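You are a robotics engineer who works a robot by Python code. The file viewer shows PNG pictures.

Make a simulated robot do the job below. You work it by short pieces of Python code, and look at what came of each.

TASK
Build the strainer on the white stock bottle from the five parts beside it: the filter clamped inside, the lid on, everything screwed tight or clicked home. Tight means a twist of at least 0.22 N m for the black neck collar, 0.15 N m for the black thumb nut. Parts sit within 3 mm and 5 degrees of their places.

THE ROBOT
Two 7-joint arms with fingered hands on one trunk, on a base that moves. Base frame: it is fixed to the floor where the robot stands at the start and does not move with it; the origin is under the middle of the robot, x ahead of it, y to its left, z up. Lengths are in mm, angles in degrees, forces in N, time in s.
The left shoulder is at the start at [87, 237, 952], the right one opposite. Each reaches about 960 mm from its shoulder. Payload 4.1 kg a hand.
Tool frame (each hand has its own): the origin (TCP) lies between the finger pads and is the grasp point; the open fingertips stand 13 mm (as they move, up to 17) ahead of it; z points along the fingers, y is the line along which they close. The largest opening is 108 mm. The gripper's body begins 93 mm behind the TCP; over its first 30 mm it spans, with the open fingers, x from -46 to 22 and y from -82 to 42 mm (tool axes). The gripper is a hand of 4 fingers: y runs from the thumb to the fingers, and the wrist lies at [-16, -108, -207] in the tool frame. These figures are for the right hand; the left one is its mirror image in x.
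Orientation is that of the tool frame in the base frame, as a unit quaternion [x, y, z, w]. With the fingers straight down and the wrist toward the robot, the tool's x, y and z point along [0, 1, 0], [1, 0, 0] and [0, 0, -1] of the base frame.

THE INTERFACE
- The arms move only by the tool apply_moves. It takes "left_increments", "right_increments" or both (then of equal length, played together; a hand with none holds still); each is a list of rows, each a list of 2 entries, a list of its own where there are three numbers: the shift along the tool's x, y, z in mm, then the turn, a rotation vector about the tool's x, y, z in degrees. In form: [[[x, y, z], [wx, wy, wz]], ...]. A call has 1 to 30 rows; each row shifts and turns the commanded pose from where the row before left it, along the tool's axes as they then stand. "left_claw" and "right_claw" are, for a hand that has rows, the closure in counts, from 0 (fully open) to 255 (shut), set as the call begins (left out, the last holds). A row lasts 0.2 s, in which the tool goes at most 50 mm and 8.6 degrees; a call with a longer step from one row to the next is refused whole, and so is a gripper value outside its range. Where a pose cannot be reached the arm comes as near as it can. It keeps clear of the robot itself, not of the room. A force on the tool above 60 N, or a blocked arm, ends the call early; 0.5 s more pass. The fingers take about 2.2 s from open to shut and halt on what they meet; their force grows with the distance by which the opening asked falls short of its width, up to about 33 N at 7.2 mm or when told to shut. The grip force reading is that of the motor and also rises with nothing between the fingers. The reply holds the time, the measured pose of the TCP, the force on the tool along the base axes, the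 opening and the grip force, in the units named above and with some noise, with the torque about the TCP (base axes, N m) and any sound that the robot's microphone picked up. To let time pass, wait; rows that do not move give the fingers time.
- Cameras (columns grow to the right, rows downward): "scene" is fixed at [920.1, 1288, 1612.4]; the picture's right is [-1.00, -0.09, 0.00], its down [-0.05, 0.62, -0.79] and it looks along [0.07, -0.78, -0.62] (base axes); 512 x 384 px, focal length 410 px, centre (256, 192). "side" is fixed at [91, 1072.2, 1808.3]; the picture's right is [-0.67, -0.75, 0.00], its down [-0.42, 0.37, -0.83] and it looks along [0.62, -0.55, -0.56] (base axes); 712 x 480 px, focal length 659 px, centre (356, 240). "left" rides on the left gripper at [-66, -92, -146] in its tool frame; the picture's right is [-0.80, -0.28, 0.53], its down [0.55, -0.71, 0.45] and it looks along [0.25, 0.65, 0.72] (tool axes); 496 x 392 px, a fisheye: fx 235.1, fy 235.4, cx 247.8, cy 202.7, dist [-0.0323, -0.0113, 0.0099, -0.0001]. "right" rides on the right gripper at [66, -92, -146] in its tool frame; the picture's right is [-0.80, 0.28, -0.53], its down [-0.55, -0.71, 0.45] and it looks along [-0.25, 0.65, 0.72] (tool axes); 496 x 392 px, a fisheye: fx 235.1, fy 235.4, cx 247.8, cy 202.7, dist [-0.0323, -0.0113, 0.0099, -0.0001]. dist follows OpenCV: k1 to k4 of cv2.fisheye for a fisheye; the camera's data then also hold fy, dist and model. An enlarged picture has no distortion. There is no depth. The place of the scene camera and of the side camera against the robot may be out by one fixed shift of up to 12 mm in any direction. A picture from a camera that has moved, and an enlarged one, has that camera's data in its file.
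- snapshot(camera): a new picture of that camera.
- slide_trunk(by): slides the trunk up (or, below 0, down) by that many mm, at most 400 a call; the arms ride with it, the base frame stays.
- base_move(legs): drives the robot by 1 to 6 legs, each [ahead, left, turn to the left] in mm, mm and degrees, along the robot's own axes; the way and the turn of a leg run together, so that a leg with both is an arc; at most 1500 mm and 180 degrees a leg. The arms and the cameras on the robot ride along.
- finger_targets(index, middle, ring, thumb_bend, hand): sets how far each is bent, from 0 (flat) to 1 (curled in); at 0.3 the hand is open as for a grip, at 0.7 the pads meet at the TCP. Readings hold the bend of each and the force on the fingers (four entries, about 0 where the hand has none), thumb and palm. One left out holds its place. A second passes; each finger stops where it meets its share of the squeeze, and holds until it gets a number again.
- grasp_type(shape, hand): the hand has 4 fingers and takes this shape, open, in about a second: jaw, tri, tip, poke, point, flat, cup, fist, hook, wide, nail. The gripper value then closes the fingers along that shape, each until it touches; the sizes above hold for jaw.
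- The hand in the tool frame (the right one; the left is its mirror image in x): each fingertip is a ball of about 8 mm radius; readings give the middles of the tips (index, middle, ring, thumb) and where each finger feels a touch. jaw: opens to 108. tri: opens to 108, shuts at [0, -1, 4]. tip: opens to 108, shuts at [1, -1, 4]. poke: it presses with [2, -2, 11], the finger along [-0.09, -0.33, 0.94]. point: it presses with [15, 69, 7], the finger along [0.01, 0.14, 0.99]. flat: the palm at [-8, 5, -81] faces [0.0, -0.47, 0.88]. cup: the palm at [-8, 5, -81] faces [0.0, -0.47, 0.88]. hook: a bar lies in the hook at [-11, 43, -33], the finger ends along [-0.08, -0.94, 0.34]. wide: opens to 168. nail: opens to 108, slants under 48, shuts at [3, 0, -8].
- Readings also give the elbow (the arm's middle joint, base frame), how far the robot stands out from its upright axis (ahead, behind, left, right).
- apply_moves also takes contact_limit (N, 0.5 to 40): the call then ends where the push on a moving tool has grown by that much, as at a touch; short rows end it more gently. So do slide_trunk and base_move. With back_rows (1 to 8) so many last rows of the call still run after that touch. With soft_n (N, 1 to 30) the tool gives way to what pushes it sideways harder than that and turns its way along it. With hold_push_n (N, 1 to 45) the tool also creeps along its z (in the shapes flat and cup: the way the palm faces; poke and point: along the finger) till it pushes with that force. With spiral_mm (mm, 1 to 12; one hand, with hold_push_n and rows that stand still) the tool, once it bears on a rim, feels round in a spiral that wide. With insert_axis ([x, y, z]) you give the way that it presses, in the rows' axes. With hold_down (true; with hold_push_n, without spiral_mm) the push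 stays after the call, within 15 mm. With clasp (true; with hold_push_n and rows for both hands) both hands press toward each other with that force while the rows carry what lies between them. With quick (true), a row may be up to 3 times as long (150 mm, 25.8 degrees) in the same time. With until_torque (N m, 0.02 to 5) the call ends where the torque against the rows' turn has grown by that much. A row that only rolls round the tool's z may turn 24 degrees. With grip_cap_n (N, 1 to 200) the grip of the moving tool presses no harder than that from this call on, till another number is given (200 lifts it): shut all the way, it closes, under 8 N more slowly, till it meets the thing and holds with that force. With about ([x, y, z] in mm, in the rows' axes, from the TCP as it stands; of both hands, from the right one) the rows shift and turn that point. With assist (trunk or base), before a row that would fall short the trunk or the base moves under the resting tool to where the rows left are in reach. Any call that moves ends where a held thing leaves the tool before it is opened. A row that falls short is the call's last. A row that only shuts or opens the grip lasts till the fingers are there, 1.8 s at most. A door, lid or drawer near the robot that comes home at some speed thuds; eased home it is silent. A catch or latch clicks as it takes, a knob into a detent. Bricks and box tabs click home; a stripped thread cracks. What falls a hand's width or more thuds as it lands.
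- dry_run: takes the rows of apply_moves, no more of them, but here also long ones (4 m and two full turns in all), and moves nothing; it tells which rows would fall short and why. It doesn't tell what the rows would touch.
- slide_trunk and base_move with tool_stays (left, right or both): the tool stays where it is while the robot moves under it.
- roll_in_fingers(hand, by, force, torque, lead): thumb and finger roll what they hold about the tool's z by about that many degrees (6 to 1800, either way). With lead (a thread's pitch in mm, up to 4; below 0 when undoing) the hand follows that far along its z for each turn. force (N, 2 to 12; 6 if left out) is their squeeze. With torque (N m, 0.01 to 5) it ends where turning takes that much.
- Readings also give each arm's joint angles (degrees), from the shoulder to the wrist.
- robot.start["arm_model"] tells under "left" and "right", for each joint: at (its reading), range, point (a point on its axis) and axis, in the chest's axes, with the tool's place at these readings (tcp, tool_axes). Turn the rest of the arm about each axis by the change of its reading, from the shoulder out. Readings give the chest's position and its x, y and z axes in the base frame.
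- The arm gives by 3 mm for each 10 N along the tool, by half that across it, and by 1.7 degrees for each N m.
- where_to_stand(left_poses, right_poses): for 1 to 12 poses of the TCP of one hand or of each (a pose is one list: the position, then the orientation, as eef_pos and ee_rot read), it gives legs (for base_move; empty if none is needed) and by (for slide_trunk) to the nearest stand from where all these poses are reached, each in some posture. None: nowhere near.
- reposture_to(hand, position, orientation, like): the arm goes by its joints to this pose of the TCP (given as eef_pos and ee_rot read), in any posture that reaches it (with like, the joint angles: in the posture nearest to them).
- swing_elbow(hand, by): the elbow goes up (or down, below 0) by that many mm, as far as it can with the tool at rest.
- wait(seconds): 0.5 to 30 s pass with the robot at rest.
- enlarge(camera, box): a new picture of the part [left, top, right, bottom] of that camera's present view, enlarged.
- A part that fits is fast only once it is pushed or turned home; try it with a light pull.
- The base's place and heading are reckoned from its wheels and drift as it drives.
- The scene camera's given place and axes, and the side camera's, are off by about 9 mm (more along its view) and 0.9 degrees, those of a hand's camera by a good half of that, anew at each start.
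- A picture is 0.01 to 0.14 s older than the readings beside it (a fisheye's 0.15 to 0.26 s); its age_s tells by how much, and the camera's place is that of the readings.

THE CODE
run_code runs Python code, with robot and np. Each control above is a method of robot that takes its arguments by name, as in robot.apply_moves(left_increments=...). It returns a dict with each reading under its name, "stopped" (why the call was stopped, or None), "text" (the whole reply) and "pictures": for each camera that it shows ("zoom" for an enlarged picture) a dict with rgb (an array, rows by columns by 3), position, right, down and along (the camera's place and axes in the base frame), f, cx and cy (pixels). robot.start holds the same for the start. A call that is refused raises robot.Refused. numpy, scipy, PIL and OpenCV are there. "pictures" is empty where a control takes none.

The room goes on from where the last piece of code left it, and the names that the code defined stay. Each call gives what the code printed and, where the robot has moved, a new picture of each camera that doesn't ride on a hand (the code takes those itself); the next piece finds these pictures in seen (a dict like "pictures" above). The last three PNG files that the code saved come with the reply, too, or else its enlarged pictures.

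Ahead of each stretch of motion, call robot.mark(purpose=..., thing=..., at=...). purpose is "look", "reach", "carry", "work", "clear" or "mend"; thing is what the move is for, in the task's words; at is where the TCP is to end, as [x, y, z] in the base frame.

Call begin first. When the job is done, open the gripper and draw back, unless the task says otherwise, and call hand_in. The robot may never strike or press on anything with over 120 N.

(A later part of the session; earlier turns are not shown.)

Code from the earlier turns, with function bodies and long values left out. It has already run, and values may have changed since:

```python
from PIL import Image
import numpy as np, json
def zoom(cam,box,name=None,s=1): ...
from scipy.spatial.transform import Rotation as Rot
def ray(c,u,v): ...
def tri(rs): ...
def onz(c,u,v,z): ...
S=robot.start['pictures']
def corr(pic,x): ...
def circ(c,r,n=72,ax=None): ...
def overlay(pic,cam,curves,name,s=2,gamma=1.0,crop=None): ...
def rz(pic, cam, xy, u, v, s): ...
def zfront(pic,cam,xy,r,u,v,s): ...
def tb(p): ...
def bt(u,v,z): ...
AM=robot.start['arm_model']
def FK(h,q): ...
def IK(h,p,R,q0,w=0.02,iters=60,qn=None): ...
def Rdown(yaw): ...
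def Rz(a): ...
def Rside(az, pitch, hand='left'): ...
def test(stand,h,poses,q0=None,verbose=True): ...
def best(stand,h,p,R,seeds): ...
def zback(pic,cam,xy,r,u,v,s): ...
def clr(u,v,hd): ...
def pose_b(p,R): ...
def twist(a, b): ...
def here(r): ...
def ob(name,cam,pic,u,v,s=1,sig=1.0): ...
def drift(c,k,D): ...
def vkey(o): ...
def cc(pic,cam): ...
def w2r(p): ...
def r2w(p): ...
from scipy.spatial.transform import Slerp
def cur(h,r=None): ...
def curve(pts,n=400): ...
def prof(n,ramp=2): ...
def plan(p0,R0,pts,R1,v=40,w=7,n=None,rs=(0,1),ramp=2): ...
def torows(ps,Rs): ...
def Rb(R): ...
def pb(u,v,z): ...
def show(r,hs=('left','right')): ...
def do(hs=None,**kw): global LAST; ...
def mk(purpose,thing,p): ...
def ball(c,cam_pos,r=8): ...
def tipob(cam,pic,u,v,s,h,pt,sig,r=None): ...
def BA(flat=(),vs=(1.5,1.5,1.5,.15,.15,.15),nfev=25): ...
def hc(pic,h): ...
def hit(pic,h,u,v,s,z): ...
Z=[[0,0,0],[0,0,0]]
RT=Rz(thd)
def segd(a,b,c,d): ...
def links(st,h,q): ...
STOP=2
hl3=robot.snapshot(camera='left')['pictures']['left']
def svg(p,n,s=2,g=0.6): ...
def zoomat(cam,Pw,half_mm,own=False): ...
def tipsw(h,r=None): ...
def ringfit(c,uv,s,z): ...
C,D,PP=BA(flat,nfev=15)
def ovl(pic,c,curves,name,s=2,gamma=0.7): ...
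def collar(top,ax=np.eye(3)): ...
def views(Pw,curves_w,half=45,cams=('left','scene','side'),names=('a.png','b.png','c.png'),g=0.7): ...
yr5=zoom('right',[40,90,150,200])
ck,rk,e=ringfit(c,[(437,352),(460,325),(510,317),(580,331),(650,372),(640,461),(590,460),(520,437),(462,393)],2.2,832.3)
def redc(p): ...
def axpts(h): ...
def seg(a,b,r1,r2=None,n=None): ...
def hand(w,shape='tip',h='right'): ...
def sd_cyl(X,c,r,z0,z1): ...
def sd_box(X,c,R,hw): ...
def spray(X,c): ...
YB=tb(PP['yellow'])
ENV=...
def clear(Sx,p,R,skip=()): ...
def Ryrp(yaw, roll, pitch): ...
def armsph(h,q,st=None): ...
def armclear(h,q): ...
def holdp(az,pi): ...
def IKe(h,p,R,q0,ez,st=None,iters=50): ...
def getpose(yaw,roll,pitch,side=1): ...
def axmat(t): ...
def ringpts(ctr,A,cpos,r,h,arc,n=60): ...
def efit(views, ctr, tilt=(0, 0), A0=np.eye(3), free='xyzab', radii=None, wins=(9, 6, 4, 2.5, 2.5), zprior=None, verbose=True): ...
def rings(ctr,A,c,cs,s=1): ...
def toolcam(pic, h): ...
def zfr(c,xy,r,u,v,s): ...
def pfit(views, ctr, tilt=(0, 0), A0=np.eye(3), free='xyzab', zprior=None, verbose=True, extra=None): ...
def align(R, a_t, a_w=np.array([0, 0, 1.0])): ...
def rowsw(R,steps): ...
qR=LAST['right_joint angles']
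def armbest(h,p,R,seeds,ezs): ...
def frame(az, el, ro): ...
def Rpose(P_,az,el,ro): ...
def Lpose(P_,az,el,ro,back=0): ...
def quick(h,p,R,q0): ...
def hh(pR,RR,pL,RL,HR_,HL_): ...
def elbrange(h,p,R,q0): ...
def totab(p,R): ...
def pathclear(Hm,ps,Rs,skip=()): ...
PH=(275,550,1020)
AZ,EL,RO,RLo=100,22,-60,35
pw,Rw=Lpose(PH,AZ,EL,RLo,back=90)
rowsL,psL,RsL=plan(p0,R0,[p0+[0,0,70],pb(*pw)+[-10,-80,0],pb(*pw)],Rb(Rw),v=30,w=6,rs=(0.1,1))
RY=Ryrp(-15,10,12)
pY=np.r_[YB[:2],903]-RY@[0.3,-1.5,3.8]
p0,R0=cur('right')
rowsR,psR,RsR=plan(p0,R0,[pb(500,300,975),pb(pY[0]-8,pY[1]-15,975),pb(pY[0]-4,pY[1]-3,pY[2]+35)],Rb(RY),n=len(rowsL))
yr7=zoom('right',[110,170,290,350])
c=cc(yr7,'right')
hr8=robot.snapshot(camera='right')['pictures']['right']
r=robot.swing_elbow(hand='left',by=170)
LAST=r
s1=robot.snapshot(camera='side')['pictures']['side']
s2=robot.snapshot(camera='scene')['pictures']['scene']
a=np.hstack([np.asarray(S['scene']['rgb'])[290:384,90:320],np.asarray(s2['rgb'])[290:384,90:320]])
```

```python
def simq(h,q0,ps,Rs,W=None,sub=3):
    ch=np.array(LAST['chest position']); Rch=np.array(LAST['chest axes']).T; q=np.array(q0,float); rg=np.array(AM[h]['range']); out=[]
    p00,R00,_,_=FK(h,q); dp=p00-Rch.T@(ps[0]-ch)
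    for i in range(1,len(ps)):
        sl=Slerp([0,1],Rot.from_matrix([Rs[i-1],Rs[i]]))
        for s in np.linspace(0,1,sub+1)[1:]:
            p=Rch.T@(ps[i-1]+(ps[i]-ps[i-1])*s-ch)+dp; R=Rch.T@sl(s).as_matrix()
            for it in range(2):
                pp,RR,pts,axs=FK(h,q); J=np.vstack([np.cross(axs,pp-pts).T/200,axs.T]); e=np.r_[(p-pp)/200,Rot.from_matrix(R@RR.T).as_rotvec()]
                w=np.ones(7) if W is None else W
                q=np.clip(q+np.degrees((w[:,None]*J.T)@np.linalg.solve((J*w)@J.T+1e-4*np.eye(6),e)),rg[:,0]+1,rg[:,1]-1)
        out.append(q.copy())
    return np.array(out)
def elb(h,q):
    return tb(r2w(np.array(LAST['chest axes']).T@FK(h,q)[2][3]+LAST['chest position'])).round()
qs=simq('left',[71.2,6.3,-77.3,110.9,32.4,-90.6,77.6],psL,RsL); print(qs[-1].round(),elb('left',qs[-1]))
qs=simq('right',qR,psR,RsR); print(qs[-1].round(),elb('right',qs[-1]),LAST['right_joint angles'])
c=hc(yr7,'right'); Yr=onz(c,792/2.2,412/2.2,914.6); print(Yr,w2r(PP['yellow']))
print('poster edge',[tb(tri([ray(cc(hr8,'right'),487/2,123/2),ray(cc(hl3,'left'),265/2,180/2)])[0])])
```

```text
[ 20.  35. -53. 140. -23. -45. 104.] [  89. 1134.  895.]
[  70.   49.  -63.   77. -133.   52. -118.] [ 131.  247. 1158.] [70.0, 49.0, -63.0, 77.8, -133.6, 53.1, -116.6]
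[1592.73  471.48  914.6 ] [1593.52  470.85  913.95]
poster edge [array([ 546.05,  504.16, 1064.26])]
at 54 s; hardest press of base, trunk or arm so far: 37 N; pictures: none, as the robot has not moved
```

```python
ENV['tray']=lambda X:sd_box(X,np.array([300,1300,825]),np.eye(3),np.array([290,285,25]))
def check(h,rows,ps,Rs,Hm,skip=()):
    qs=simq(h,LAST[h+'_joint angles'],ps,Rs); rg=np.array(AM[h]['range']); ac=min((armclear(h,q) for q in qs),key=lambda a:a[1])
    print(h,len(rows),'rows; hand',pathclear(Hm,ps,Rs,skip),'arm',ac,'margin',round(min((qs-rg[:,0]).min(),(rg[:,1]-qs).min())),'q',qs[-1].round(),'elb',elb(h,qs[-1]),'|',robot.dry_run(**{h+'_increments':rows})['text'].split('\n')[0] if len(rows)<=30 else 'long')
    return qs
RYb=Rb(RY); tgt=np.r_[Yr[:2],903.5]-RYb@[0.5,-1.0,3.8]
p0,R0=cur('right'); rows,ps,Rs=plan(p0,R0,[tgt+[0,0,18],tgt],RYb,v=10); check('right',rows,ps,Rs,hand(36,'tri'))
mk('mend','yellow bottle that blocks the black neck collar',tgt)
r=do(right_increments=rows,right_claw=182); print(tgt)
yr8=zoom('right',[170,190,300,330]); c=hc(yr8,'right')
ovl(yr8,c,[circ(np.r_[Yr[:2],z],r_) for z,r_ in [(914.6,8),(891,11),(863,19)]],'a.png',2.2)
```

```text
right 6 rows; hand {'wall': 23, 'poster': 37, 'white': 58, 'yellow': 6} arm ('poster', 92) margin 29 q [  68.   47.  -64.   75. -135.   50. -116.] elb [ 134.  254. 1142.] | every row is in reach
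t 55.8 stopped None
  > right joints allow a turn about the tool's z of: [100.0, -20.0]
  > hardest press of base, trunk or arm so far: 37 N
right pos [1596.   465.4  906.7] tab [567.01 437.93 906.7 ] yaw -16.9 z [0.193, 0.186, -0.963] F [0.5, -0.1, -0.9] T [-0.02, 0.03, 0.03] w 30.8 gf 0.0
   q [67.6, 47.6, -63.9, 74.6, -134.8, 49.1, -117.2] elb [ 132.  254. 1144.] tips [[9.4, 22.7, 5.2], [-8.9, 23.2, 4.7], [-27.1, -7.7, -60.2], [-0.3, -24.2, 3.2]] ff [0.0, 0.0, 0.0, 0.0, 0.0, 0.0]
[1593.01  470.32  907.28]
at 56 s; hardest press of base, trunk or arm so far: 37 N; pictures: scene, side, a.png
```

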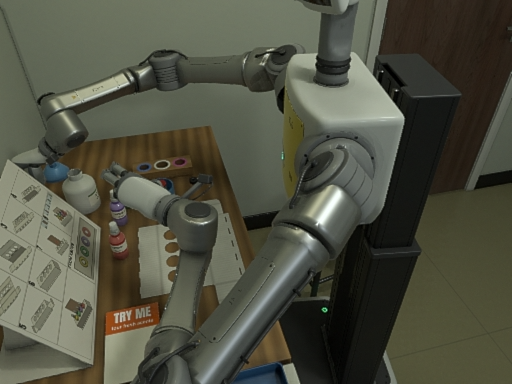

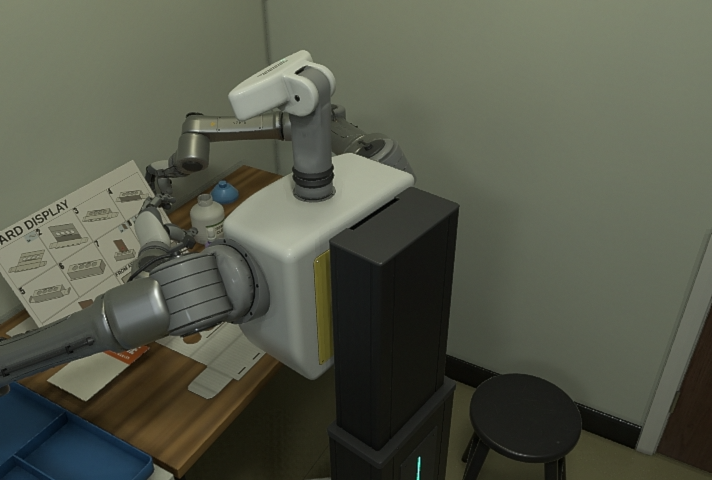

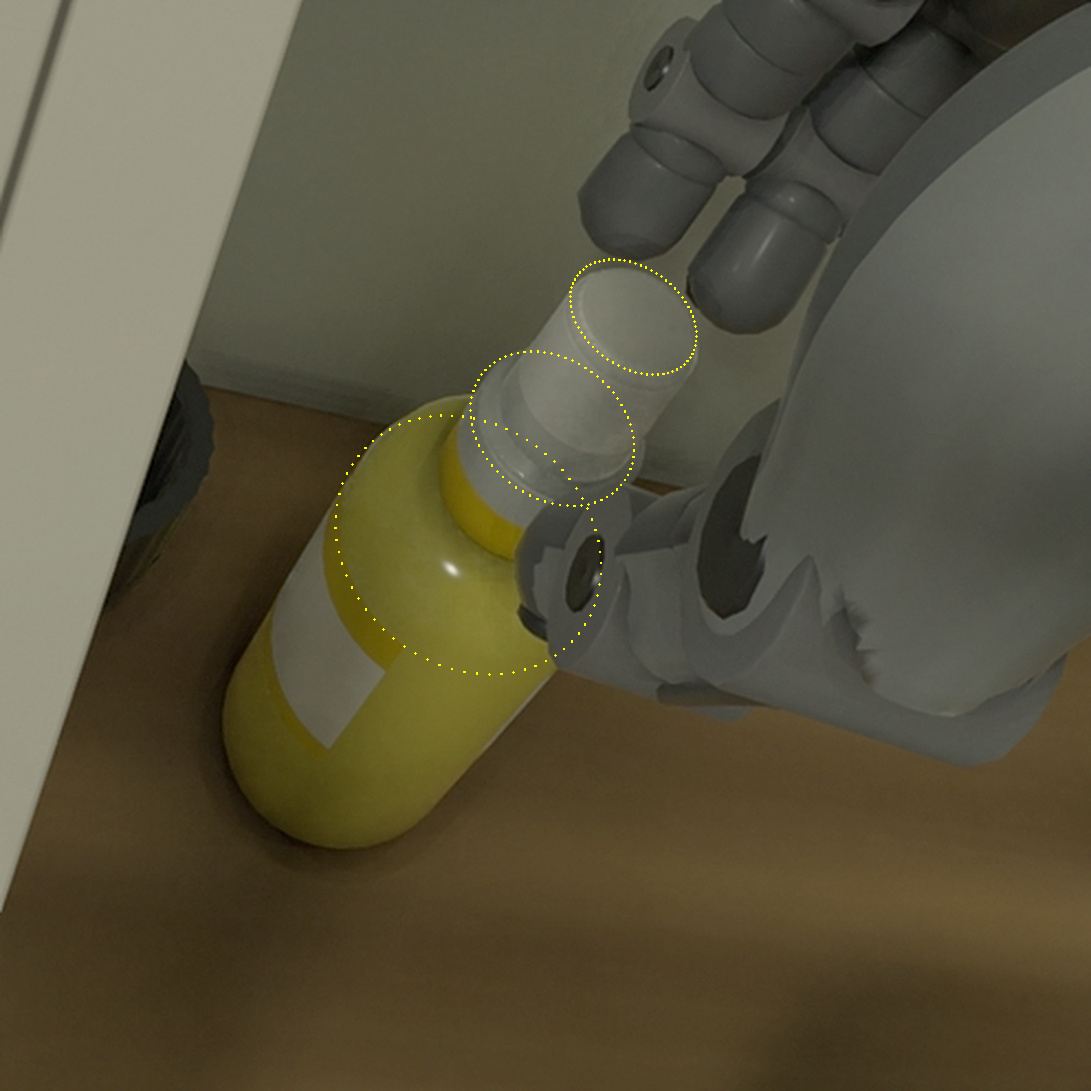

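```python
print('planned from',ps[0],'earlier aim',psR[-1])
CMD={'right':(psR[-1]+tgt-ps[0],RsR[-1]@Rs[0].T@RYb),'left':cur('left')}; print(CMD['right'][0],cur('right')[0])
def do(hs=None,**kw):
    global LAST
    r=robot.apply_moves(**kw); LAST=r
    for h in('left','right'):
        if h+'_increments' not in kw: continue
        if r['stopped'] or any(k in kw for k in('hold_push_n','soft_n','about')) or 'measured one' in r['text']: CMD[h]=cur(h)
        else:
            p,R=CMD[h]
            for s,w in kw[h+'_increments']: p=p+R@np.array(s,float); R=R@Rot.from_rotvec(w,degrees=True).as_matrix()
            CMD[h]=(p,R)
    show(r,hs or [h for h in('left','right') if h+'_increments' in kw])
    for h in('left','right'):
        if h+'_increments' in kw: print('   meas-cmd',cur(h)[0]-CMD[h][0],Rot.from_matrix(cur(h)[1]@CMD[h][1].T).as_rotvec(degrees=True))
    return r
p0,R0=CMD['right']; rows,ps,Rs=plan(p0,R0,[tgt],RYb,n=2)
r=do(right_increments=rows); print(tgt)
if np.linalg.norm(cur('right')[0]-tgt)<2.2:
    r=do(right_increments=[Z]*5,right_claw=255,grip_cap_n=5)
yr8=zoom('right',[170,190,300,330]); c=hc(yr8,'right')
ovl(yr8,c,[circ(np.r_[Yr[:2],z],r_) for z,r_ in [(914.6,8),(891,11),(863,19)]],'a.png',2.2)
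```

```text
planned from [1589.   470.2  942.3] earlier aim [1591.51  465.74  941.92]
[1595.51  465.87  906.89] [1596.   465.4  906.7]
t 56.5 stopped None
  > right joints allow a turn about the tool's z of: [100.0, -20.0]
  > hardest press of base, trunk or arm so far: 37 N
right pos [1592.3  469.7  905.3] tab [564.96 443.22 905.3 ] yaw -16.9 z [0.193, 0.186, -0.963] F [-0.8, 0.5, -0.2] T [0.04, -0.01, 0.02] w 30.8 gf 0.0
   q [67.6, 47.3, -63.9, 75.2, -135.5, 49.6, -116.3] elb [ 129.  253. 1140.] tips [[9.4, 22.7, 5.2], [-8.9, 23.2, 4.7], [-27.1, -7.7, -60.2], [-0.3, -24.2, 3.2]] ff [0.0, 0.0, 0.0, 0.0, 0.0, 0.0]
   meas-cmd [-0.71 -0.62 -1.98] [-0.05  0.01  0.21]
[1593.01  470.32  907.28]
t 58.6 stopped None
  > right joints allow a turn about the tool's z of: [100.0, -20.0]
  > hardest press of base, trunk or arm so far: 37 N
right pos [1592.4  469.7  905.6] tab [565.05 443.18 905.6 ] yaw -16.9 z [0.193, 0.186, -0.963] F [0.1, -0.6, 0.5] T [-0.01, 0.01, 0.0] w 6.3 gf 4.5
   q [67.6, 47.3, -63.9, 75.2, -135.5, 49.6, -116.3] elb [ 129.  253. 1140.] tips [[10.1, 10.8, 6.1], [-10.4, 8.8, 4.4], [-26.7, -6.7, -66.0], [0.0, -15.7, 4.3]] ff [3.8, 1.2, 0.0, 0.1, 4.6, 0.0]
   meas-cmd [-0.61 -0.62 -1.68] [-0.05  0.01  0.21]
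at 59 s; hardest press of base, trunk or arm so far: 37 N; pictures: scene, side, a.png
```

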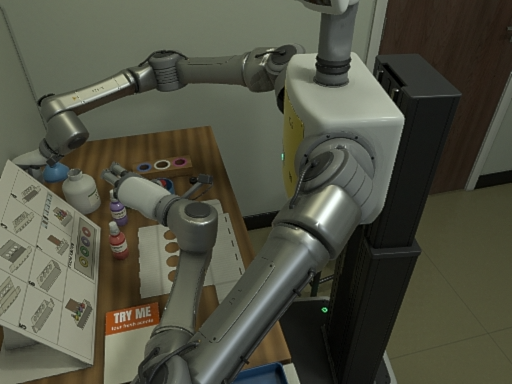

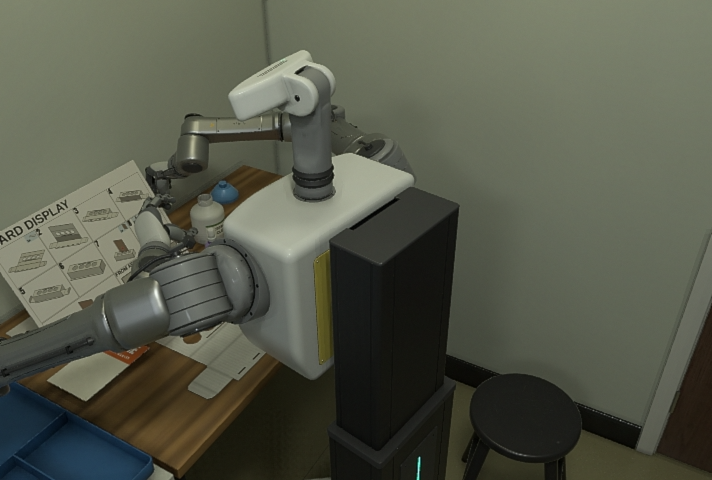

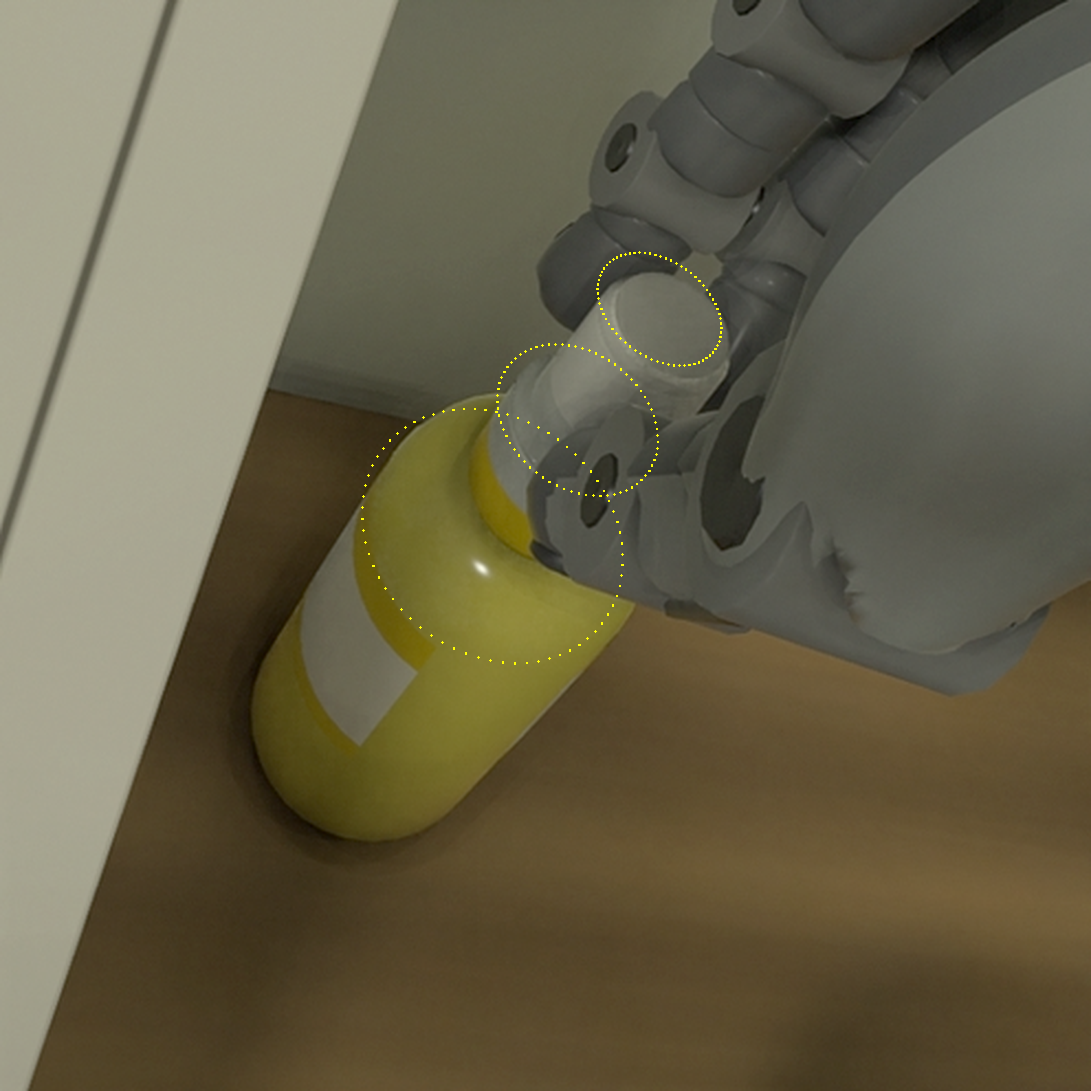

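```python
p0,R0=CMD['right']; YPICK=(p0.copy(),R0.copy()); dv=Rb(np.eye(3))@[-4,-135,0]
rows,ps,Rs=plan(p0,R0,[p0+[0,0,9],p0+dv*0.1+[0,0,9],p0+dv*0.9+[0,0,9],p0+dv+[0,0,9],p0+dv+[0,0,4]],R0,v=18,ramp=4)
print((ps-p0).round().tolist()); check('right',rows,ps,Rs,hand(18,'tri'),skip=('yellow',))
mk('mend','yellow bottle that blocks the black neck collar',p0+dv)
rows0=rowsw(R0,[(0,0,2),(0,0,3)]); rows,ps,Rs=plan(p0+[0,0,5],R0,[p0+dv*0.1+[0,0,8],p0+dv*0.9+[0,0,8],p0+dv+[0,0,4]],R0,v=18,ramp=3)
r=do(right_increments=rows0+rows)
yr9=zoom('right',[170,190,300,330]); svg(yr9,'a.png',2,0.7)
hr9=robot.snapshot(camera='right')['pictures']['right']; svg(hr9,'b.png',2,0.8)
```

```text
[[0.0, 0.0, 0.0], [0.0, -0.0, 3.0], [1.0, -4.0, 7.0], [4.0, -12.0, 9.0], [8.0, -24.0, 9.0], [13.0, -40.0, 9.0], [18.0, -55.0, 9.0], [23.0, -71.0, 9.0], [28.0, -86.0, 9.0], [33.0, -102.0, 9.0], [37.0, -114.0, 9.0], [39.0, -123.0, 8.0], [41.0, -128.0, 6.0], [41.0, -129.0, 4.0]]
right 13 rows; hand {'wall': 28, 'poster': 38, 'white': 47} arm ('poster', 94) margin 29 q [  64.   56.  -63.   66. -118.   38. -137.] elb [  89.  209. 1149.] | every row is in reach
t 61.7 stopped None
  > right joints allow a turn about the tool's z of: [100.0, -10.0]
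  > hardest press of base, trunk or arm so far: 37 N
right pos [1633.8  342.   910.8] tab [561.42 308.99 910.8 ] yaw -16.9 z [0.193, 0.186, -0.963] F [0.5, 0.4, -1.3] T [0.01, -0.01, -0.01] w 4.9 gf 4.9
   q [64.3, 56.3, -63.7, 65.6, -117.9, 37.3, -137.5] elb [  88.  211. 1155.] tips [[10.1, 10.8, 6.1], [-10.4, 8.8, 4.4], [-27.4, -4.8, -68.6], [0.0, -15.7, 4.3]] ff [5.2, 1.2, 0.0, 0.0, 5.7, 0.1]
   meas-cmd [-0.53  0.26 -0.48] [-0.05  0.01  0.21]
at 62 s; hardest press of base, trunk or arm so far: 37 N; pictures: scene, side, a.png, b.png
```

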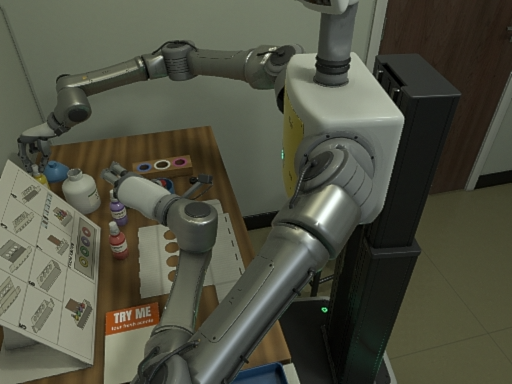

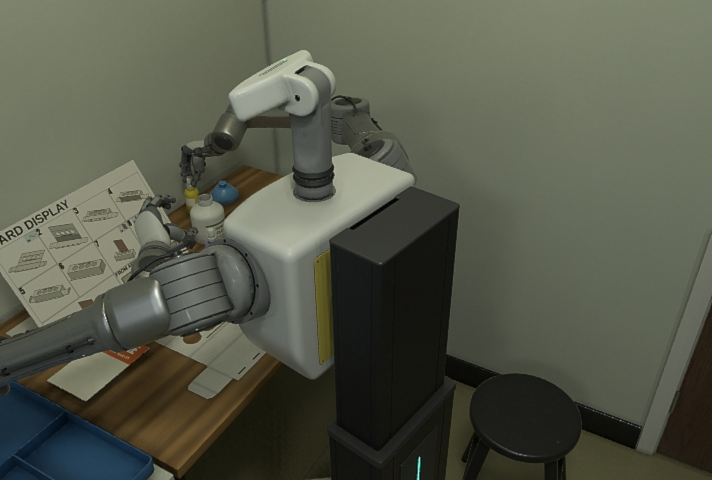

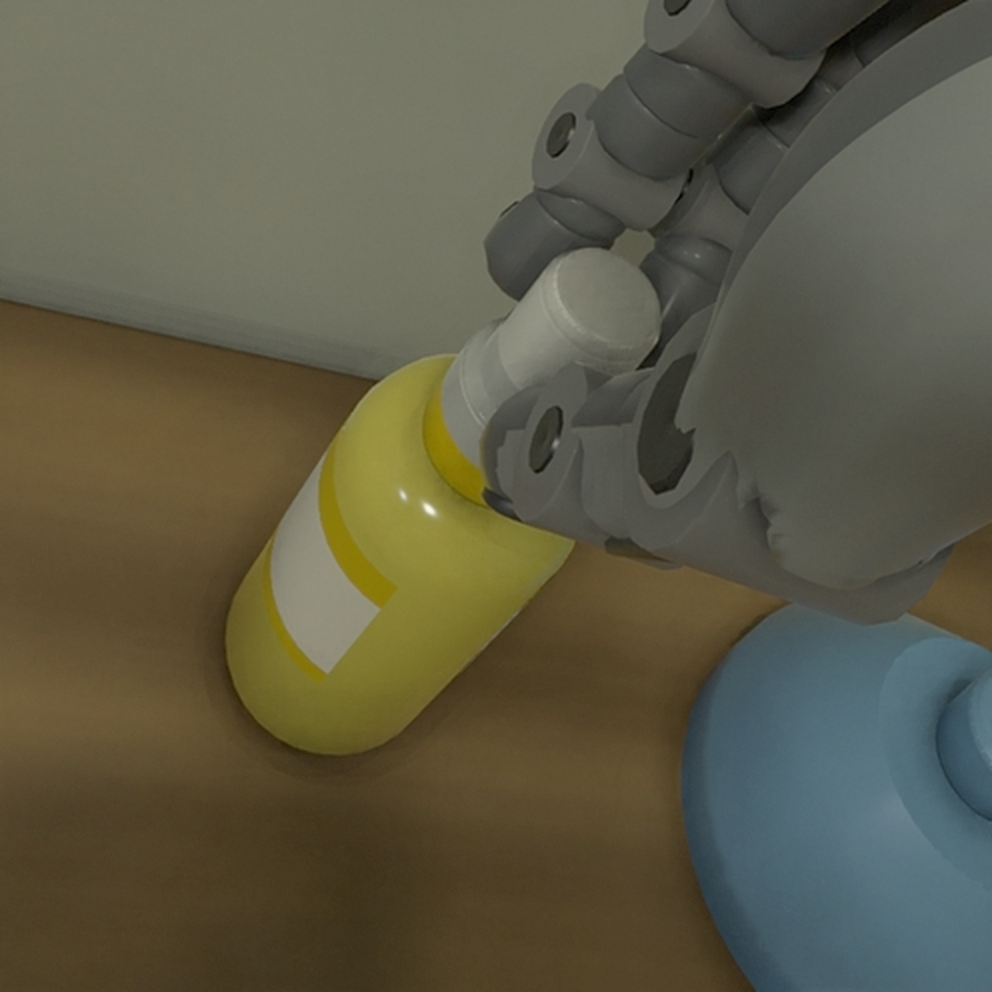

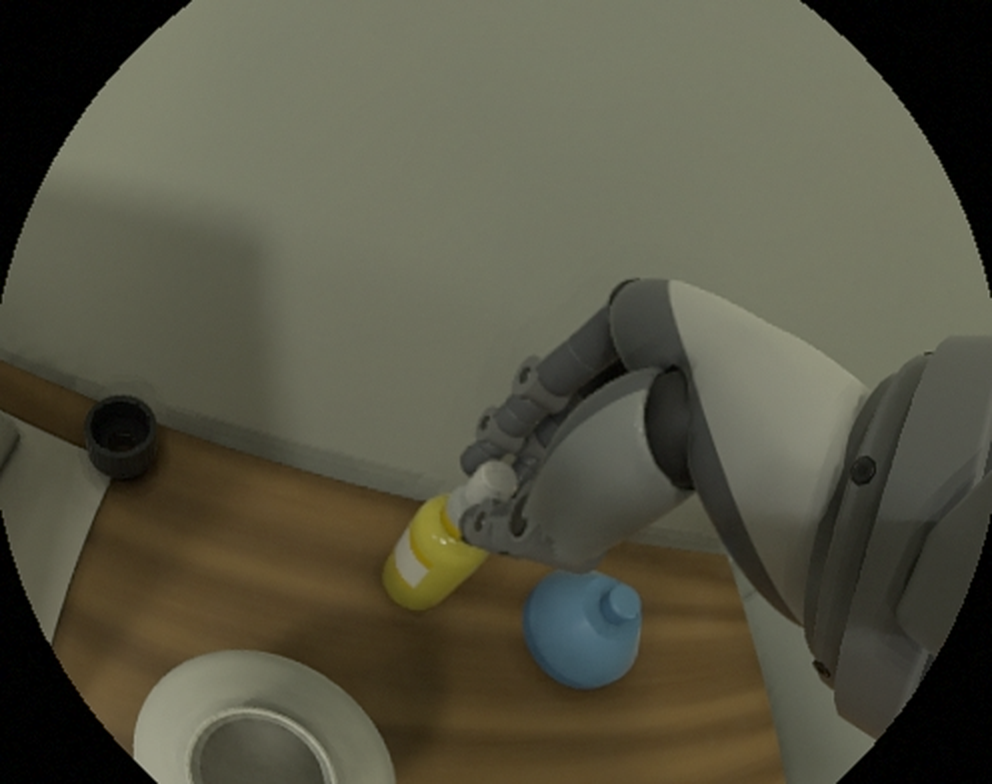

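```python
yr10=zoom('right',[25,180,100,255])
p0,R0=CMD['right']
r=do(right_increments=rowsw(R0,[(0,0,-2),(0,0,-1.5),(0,0,-1),(0,0,-1),(0,0,-1)]),contact_limit=2)
YPARK=cur('right')
p0,R0=CMD['right']; mk('mend','yellow bottle that blocks the black neck collar',p0+[0,0,40])
r=do(right_increments=[Z,Z,Z]+rowsw(R0,[(0,0,6),(0,0,12),(0,0,14),(0,0,10)]),right_claw=175)
svg(yr10,'a.png',2.2,0.55)
yr11=zoomat('right',bt(593,501,825),45); svg(yr11,'b.png',2.2,0.55)
hr10=robot.snapshot(camera='right')['pictures']['right']; svg(hr10,'c.png',2,0.8)
```

```text
t 63.3 stopped stopped in row 5 (right hand): the force on the tool changed by as much as was asked; the commanded pose now lies on the row's line, as far along as the tool got
  > right joints allow a turn about the tool's z of: [100.0, -10.0]
  > hardest press of base, trunk or arm so far: 37 N
  > stopped in row 5 (right hand): the force on the tool changed by as much as was asked; the commanded pose now lies on the row's line, as far along as the tool got
right pos [1634.6  340.8  905.7] tab [561.77 307.59 905.7 ] yaw -16.9 z [0.193, 0.186, -0.963] F [0.6, 0.2, -0.2] T [-0.01, 0.0, 0.0] w 5.2 gf 4.8
   q [64.1, 56.0, -63.8, 65.1, -118.0, 36.9, -137.5] elb [  89.  214. 1148.] tips [[10.1, 10.8, 6.1], [-10.4, 8.8, 4.4], [-27.4, -4.8, -68.6], [-0.1, -14.2, 3.4]] ff [5.3, 1.4, 0.0, 0.0, 5.9, 0.0]
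   meas-cmd [0. 0. 0.] [0. 0. 0.]
t 66.2 stopped None
  > right joints allow a turn about the tool's z of: [100.0, -10.0]
  > hardest press of base, trunk or arm so far: 37 N
right pos [1634.5  340.9  948.5] tab [561.71 307.72 948.5 ] yaw -16.9 z [0.193, 0.186, -0.963] F [-0.1, 0.0, 0.6] T [0.01, -0.02, 0.0] w 34.2 gf 0.1
   q [66.8, 57.9, -63.2, 67.1, -115.8, 40.3, -138.3] elb [  83.  205. 1172.] tips [[9.3, 24.6, 5.1], [-10.1, 25.3, 4.7], [-26.8, -8.9, -60.8], [-1.6, -25.4, 3.3]] ff [0.0, 0.1, 0.0, 0.0, 0.0, 0.0]
   meas-cmd [-0.1  0.1  0.8] [0. 0. 0.]
at 66 s; hardest press of base, trunk or arm so far: 37 N; pictures: scene, side, a.png, b.png, c.png
```

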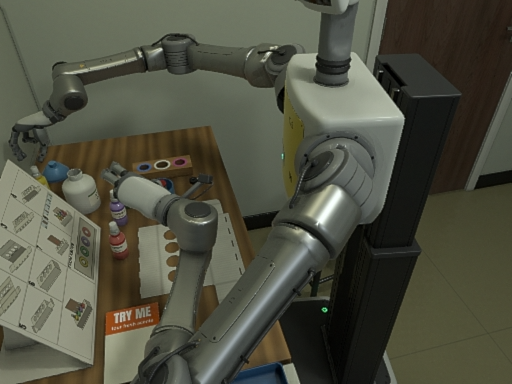

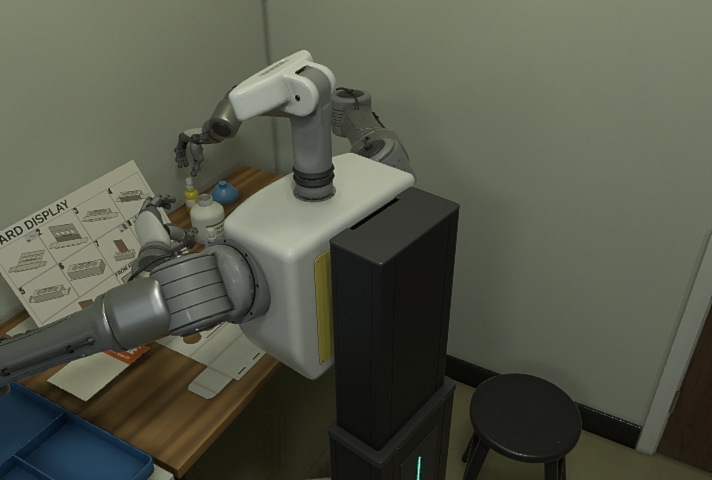

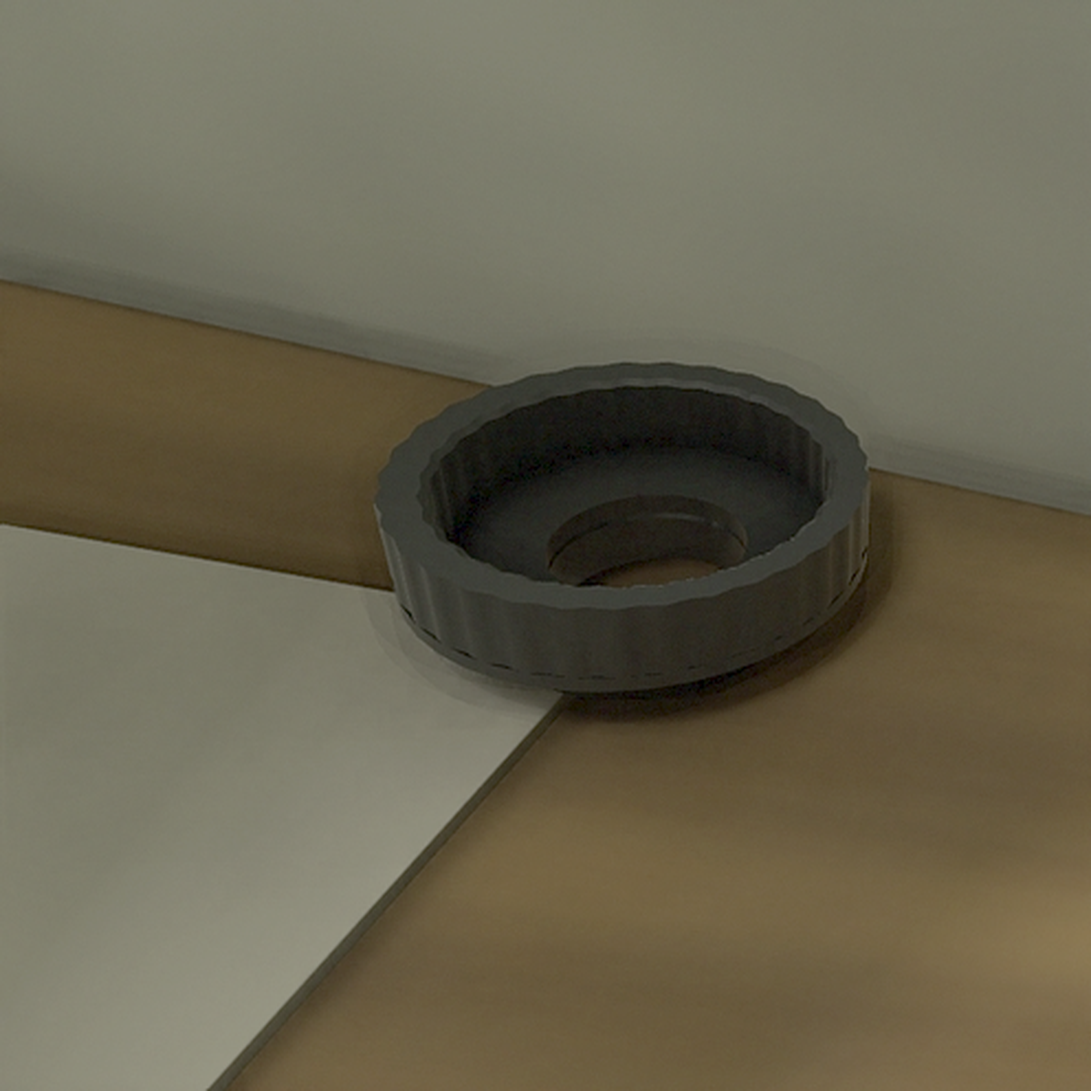

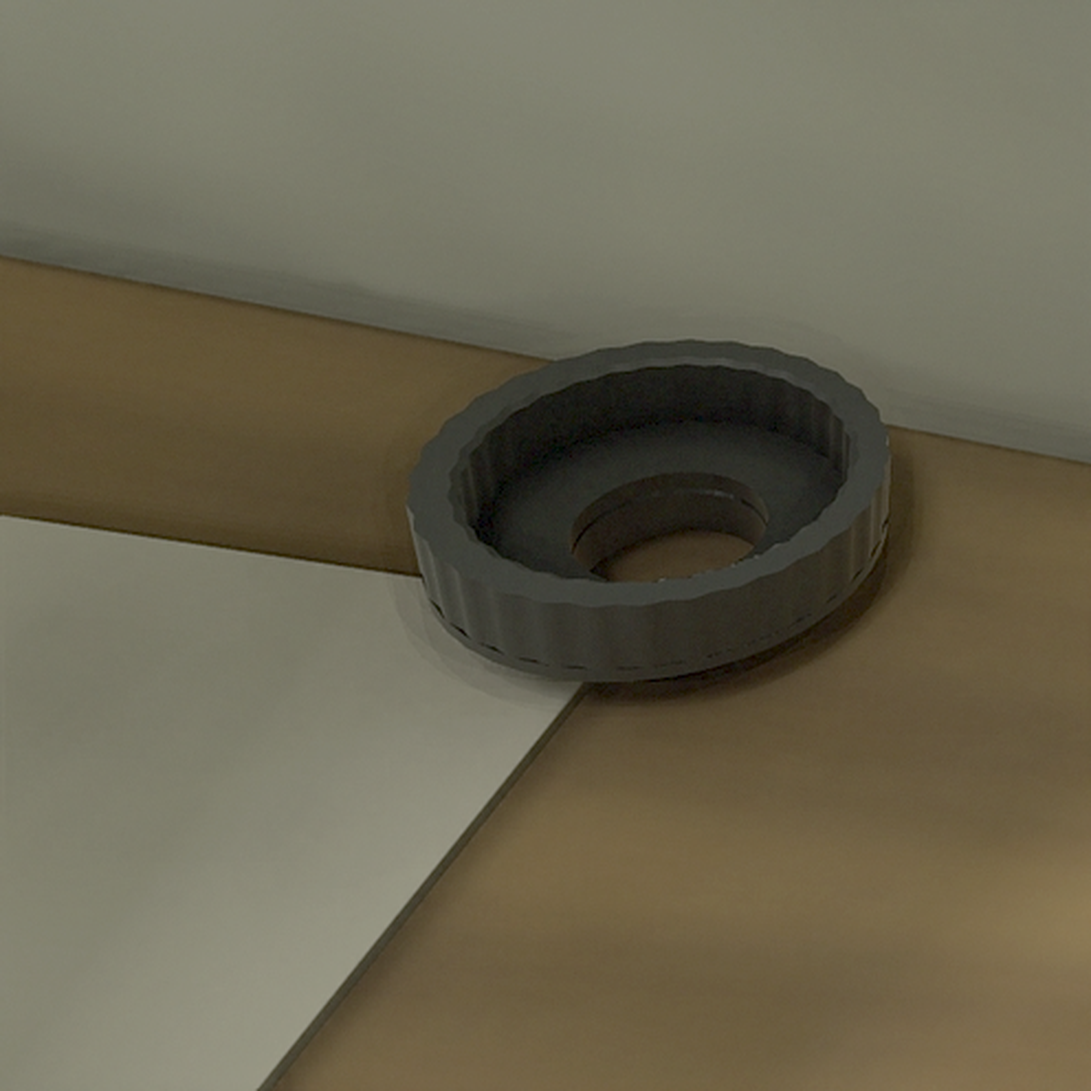

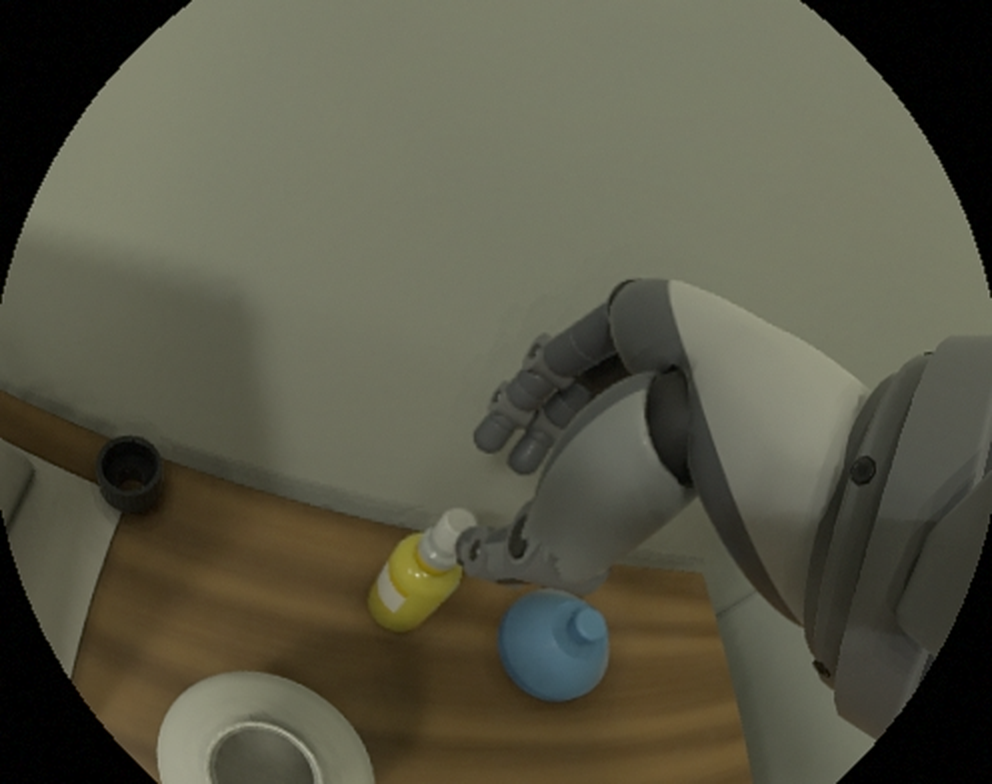

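```python
o10=[(375,505),(390,460),(450,410),(540,373),(640,362),(740,371),(820,402),(866,460),(850,520),(790,570),(690,603),(560,609),(470,595),(400,550)]
i10=[(418,490),(445,440),(530,400),(640,378),(740,392),(810,430),(833,475),(800,535),(720,570),(600,587),(500,572),(440,535)]
b10=[(410,625),(470,672),(560,692),(660,690),(760,662),(835,615),(865,565)]
o11=[(408,505),(425,450),(490,393),(580,353),(680,340),(780,351),(850,385),(889,445),(870,510),(800,565),(700,598),(600,607),(500,590),(430,550)]
i11=[(448,490),(480,428),(570,380),(680,358),(770,370),(835,410),(853,455),(820,520),(740,562),(630,585),(540,575),(470,535)]
b11=[(440,625),(500,667),(590,682),(690,674),(790,640),(855,590),(884,540)]
o5=[(437,352),(460,325),(510,317),(580,331),(650,372),(640,461),(590,460),(520,437),(462,393)]
VV=[(hc(yr10,'right'),2.2,[(23.6,0,o10),(19.8,0,i10),(23.4,-17.5,b10)]),(hc(yr11,'right'),2.2,[(23.6,0,o11),(19.8,0,i11),(23.4,-17.5,b11)]),(hc(yr5,'right'),2.2,[(23.6,0,o5)])]
Kc,KA,s,_=pfit(VV,pb(593,501,833),free='xyzabs'); print(tb(r2w(Kc)),RT.T@KA[:,2])
Kc,KA,s,_=pfit(VV,pb(593,501,833),free='xyzab'); print(tb(r2w(Kc)),(RT.T@KA[:,2]).round(3).tolist())
ovl(yr11,hc(yr11,'right'),[circ(Kc,23.6,90,KA),circ(Kc,19.8,90,KA),circ(Kc-17.5*KA[:,2],23.4,90,KA)],'a.png',2.2,0.55)
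YB0=YB.copy(); YB=np.array([562.5,308,914.])
p0,R0=CMD['right']; Rm=Rb(Ryrp(-8,16,9)); mid=pb(518,375,975)
rows,ps,Rs=plan(p0,R0,[p0+[-5,5,25],mid],Rm,v=25); check('right',rows,ps,Rs,hand(34,'tri')); print(clear(hand(108,'jaw'),*totab(mid,Rm)))
```

```text
fit [1600.03  531.36  833.57    1.88    6.53    1.01    0.  ] rms mm 0.61
[592.85 498.75 833.57] [ 0.1  -0.07  0.99]
fit [1599.6   530.67  834.43    2.49    6.37    1.      0.  ] rms mm 0.61
[592.21 498.24 834.43] [0.09, -0.077, 0.993]
right 6 rows; hand {'wall': 27, 'white': 45, 'yellow': 21} arm ('wall', 159) margin 32 q [  66.   62.  -61.   79. -108.   42. -139.] elb [  68.  189. 1177.] | every row is in reach
{'wall': 39.658747914468904, 'table': 150.77722791194674, 'poster': 110.44342148275251, 'white': 29.27722791194674, 'yellow': 55.118528123127234, 'mint': 136.36971532999038, 'violet': 148.04735826440094, 'berry': 265.8307038733932, 'lid': 160.3532267016594, 'cup': 217.37021952249003, 'rack': 210.68080084544678, 'tray': 630.9173180850211}
at 66 s; hardest press of base, trunk or arm so far: 37 N; pictures: scene, side, a.png
```

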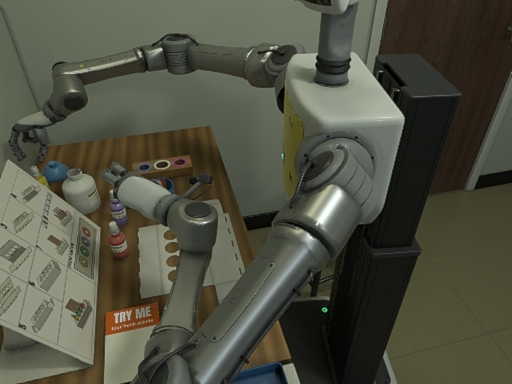

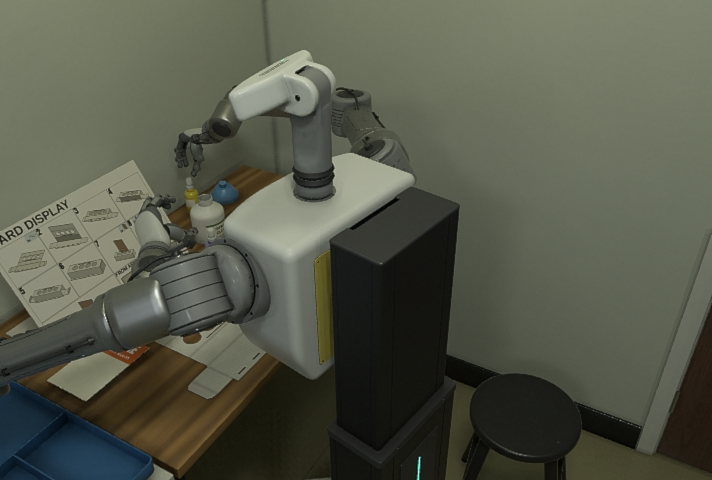

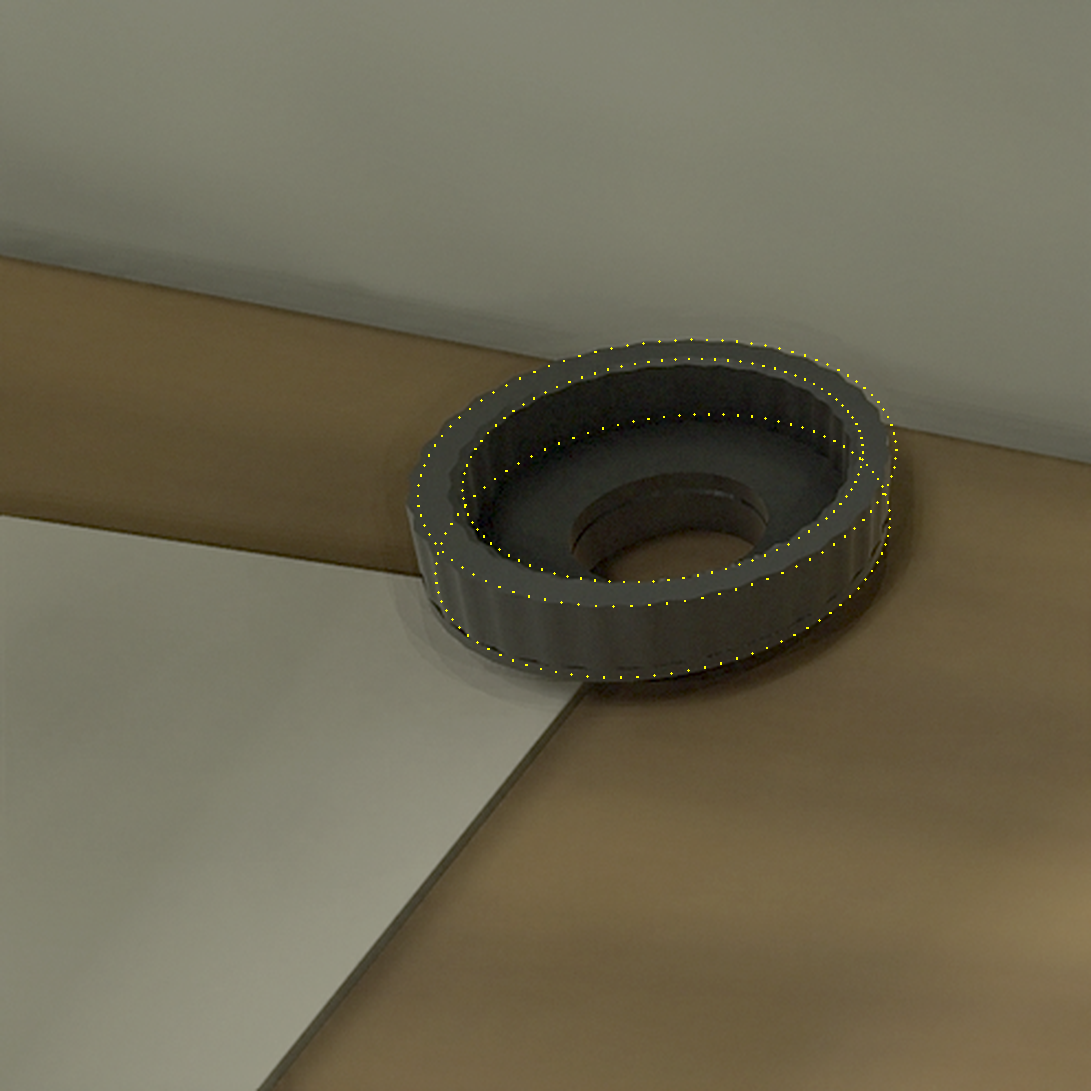

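```python
mk('mend','black neck collar',pb(571,502,833))
r=do(right_increments=rows)
LAST=robot.grasp_type(shape='tip',hand='right'); show(LAST,['right'])
Rp=Rb(Ryrp(-8,23,3))
def pinchpose(Kc,KA,Rp,depth=4.5):
    up=KA[:,2]; yh=Rp[:,1]-up*(Rp[:,1]@up); yh/=np.linalg.norm(yh); return Kc-21.7*yh-depth*up-Rp@[1,0,3.7]
pk=pinchpose(Kc,KA,Rp); print(tb(r2w(pk)),clear(hand(18,'tip'),*totab(pk,Rp)))
p0,R0=CMD['right']; hov=pk+Rb(np.eye(3))@[-2,-12,30]
rows,ps,Rs=plan(p0,R0,[pb(522,400,975),pb(535,430,950),pb(560,470,895),hov],Rp,v=16,ramp=3)
for i,(p,R) in enumerate(zip(ps,Rs)):
    w=max(18,108-49*max(0,i*0.2-0.0)); c_=clear(hand(w,'tip'),*totab(p,R)); print(i,tb(r2w(p)).round(),round(w),{k:round(v) for k,v in c_.items() if v<45})
check('right',rows,ps,Rs,hand(18,'tip'))
yh1=zoomat('left',r2w(cur('right')[0]+[0,0,50]),110); svg(yh1,'a.png',2,0.8)
hr11=robot.snapshot(camera='right')['pictures']['right']; svg(hr11,'b.png',2,0.8)
```

```text
t 67.7 stopped None
  > right joints allow a turn about the tool's z of: [130.0, -10.0]
  > hardest press of base, trunk or arm so far: 37 N
right pos [1568.6  389.1  977. ] tab [515.69 375.16 977.  ] yaw -10.8 z [0.102, 0.299, -0.949] F [-0.1, 0.2, 0.1] T [0.02, -0.01, 0.01] w 34.2 gf 0.1
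   q [65.7, 62.3, -61.2, 79.5, -108.8, 42.2, -138.1] elb [  64.  189. 1178.] tips [[9.3, 24.6, 5.1], [-10.1, 25.3, 4.7], [-26.8, -8.9, -60.8], [-1.6, -25.4, 3.3]] ff [0.1, 0.0, 0.1, 0.0, 0.1, 0.1]
   meas-cmd [-2.23 -0.62  2.  ] [ 0.08 -0.06 -0.31]
t 68.6 stopped None
  > hardest press of base, trunk or arm so far: 37 N
right pos [1568.8  389.3  977. ] tab [515.95 375.28 977.  ] yaw -10.8 z [0.102, 0.299, -0.949] F [-0.1, 1.4, 0.1] T [0.0, -0.01, -0.01] w 101.1 gf 0.1
   q [65.7, 62.2, -61.2, 79.5, -108.7, 42.2, -138.3] elb [  64.  189. 1178.] tips [[1.4, 59.7, 4.2], [-10.4, -3.1, -47.4], [-26.8, -8.9, -60.8], [-6.9, -59.9, 2.2]] ff [0.0, 0.0, 0.1, 0.1, 0.1, 0.0]
[569.94 499.52 835.16] {'wall': 12.125674890063578, 'table': 19.303125992671426, 'poster': 17.33730951244395, 'white': 22.72851063923971, 'yellow': 96.74875561475851, 'mint': 99.15239172783947, 'violet': 95.8670856416355, 'berry': 180.2999987444322, 'lid': 196.57595005149201, 'cup': 176.8337761482616, 'rack': 202.09845113131342, 'tray': 497.57250375010153}
0 [518. 375. 975.] 108 {'wall': 41, 'white': 29}
1 [519. 378. 975.] 98 {'wall': 44, 'white': 30}
2 [520. 385. 974.] 88 {'white': 31}
3 [523. 396. 971.] 79 {'white': 34}
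4 [527. 410. 964.] 69 {'white': 38}
5 [532. 421. 955.] 59 {'white': 45}
6 [537. 431. 944.] 49 {'wall': 44}
7 [543. 441. 932.] 39 {'wall': 41}
8 [548. 450. 921.] 30 {'wall': 37}
9 [553. 459. 909.] 20 {'wall': 31, 'poster': 43}
10 [558. 468. 896.] 18 {'wall': 26, 'poster': 40}
11 [562. 476. 883.] 18 {'wall': 21, 'poster': 37}
12 [565. 482. 874.] 18 {'wall': 17, 'poster': 33, 'white': 42}
13 [567. 486. 868.] 18 {'wall': 15, 'poster': 30, 'white': 39}
14 [568. 488. 865.] 18 {'wall': 14, 'poster': 29, 'white': 38}
right 14 rows; hand {'wall': 14, 'table': 49, 'poster': 29, 'white': 38} arm ('poster', 69) margin 29 q [  63.   42.  -63.   61. -106.   37. -143.] elb [ 136.  272. 1103.] | every row is in reach
at 72 s; hardest press of base, trunk or arm so far: 37 N; pictures: scene, side, a.png, b.png
```

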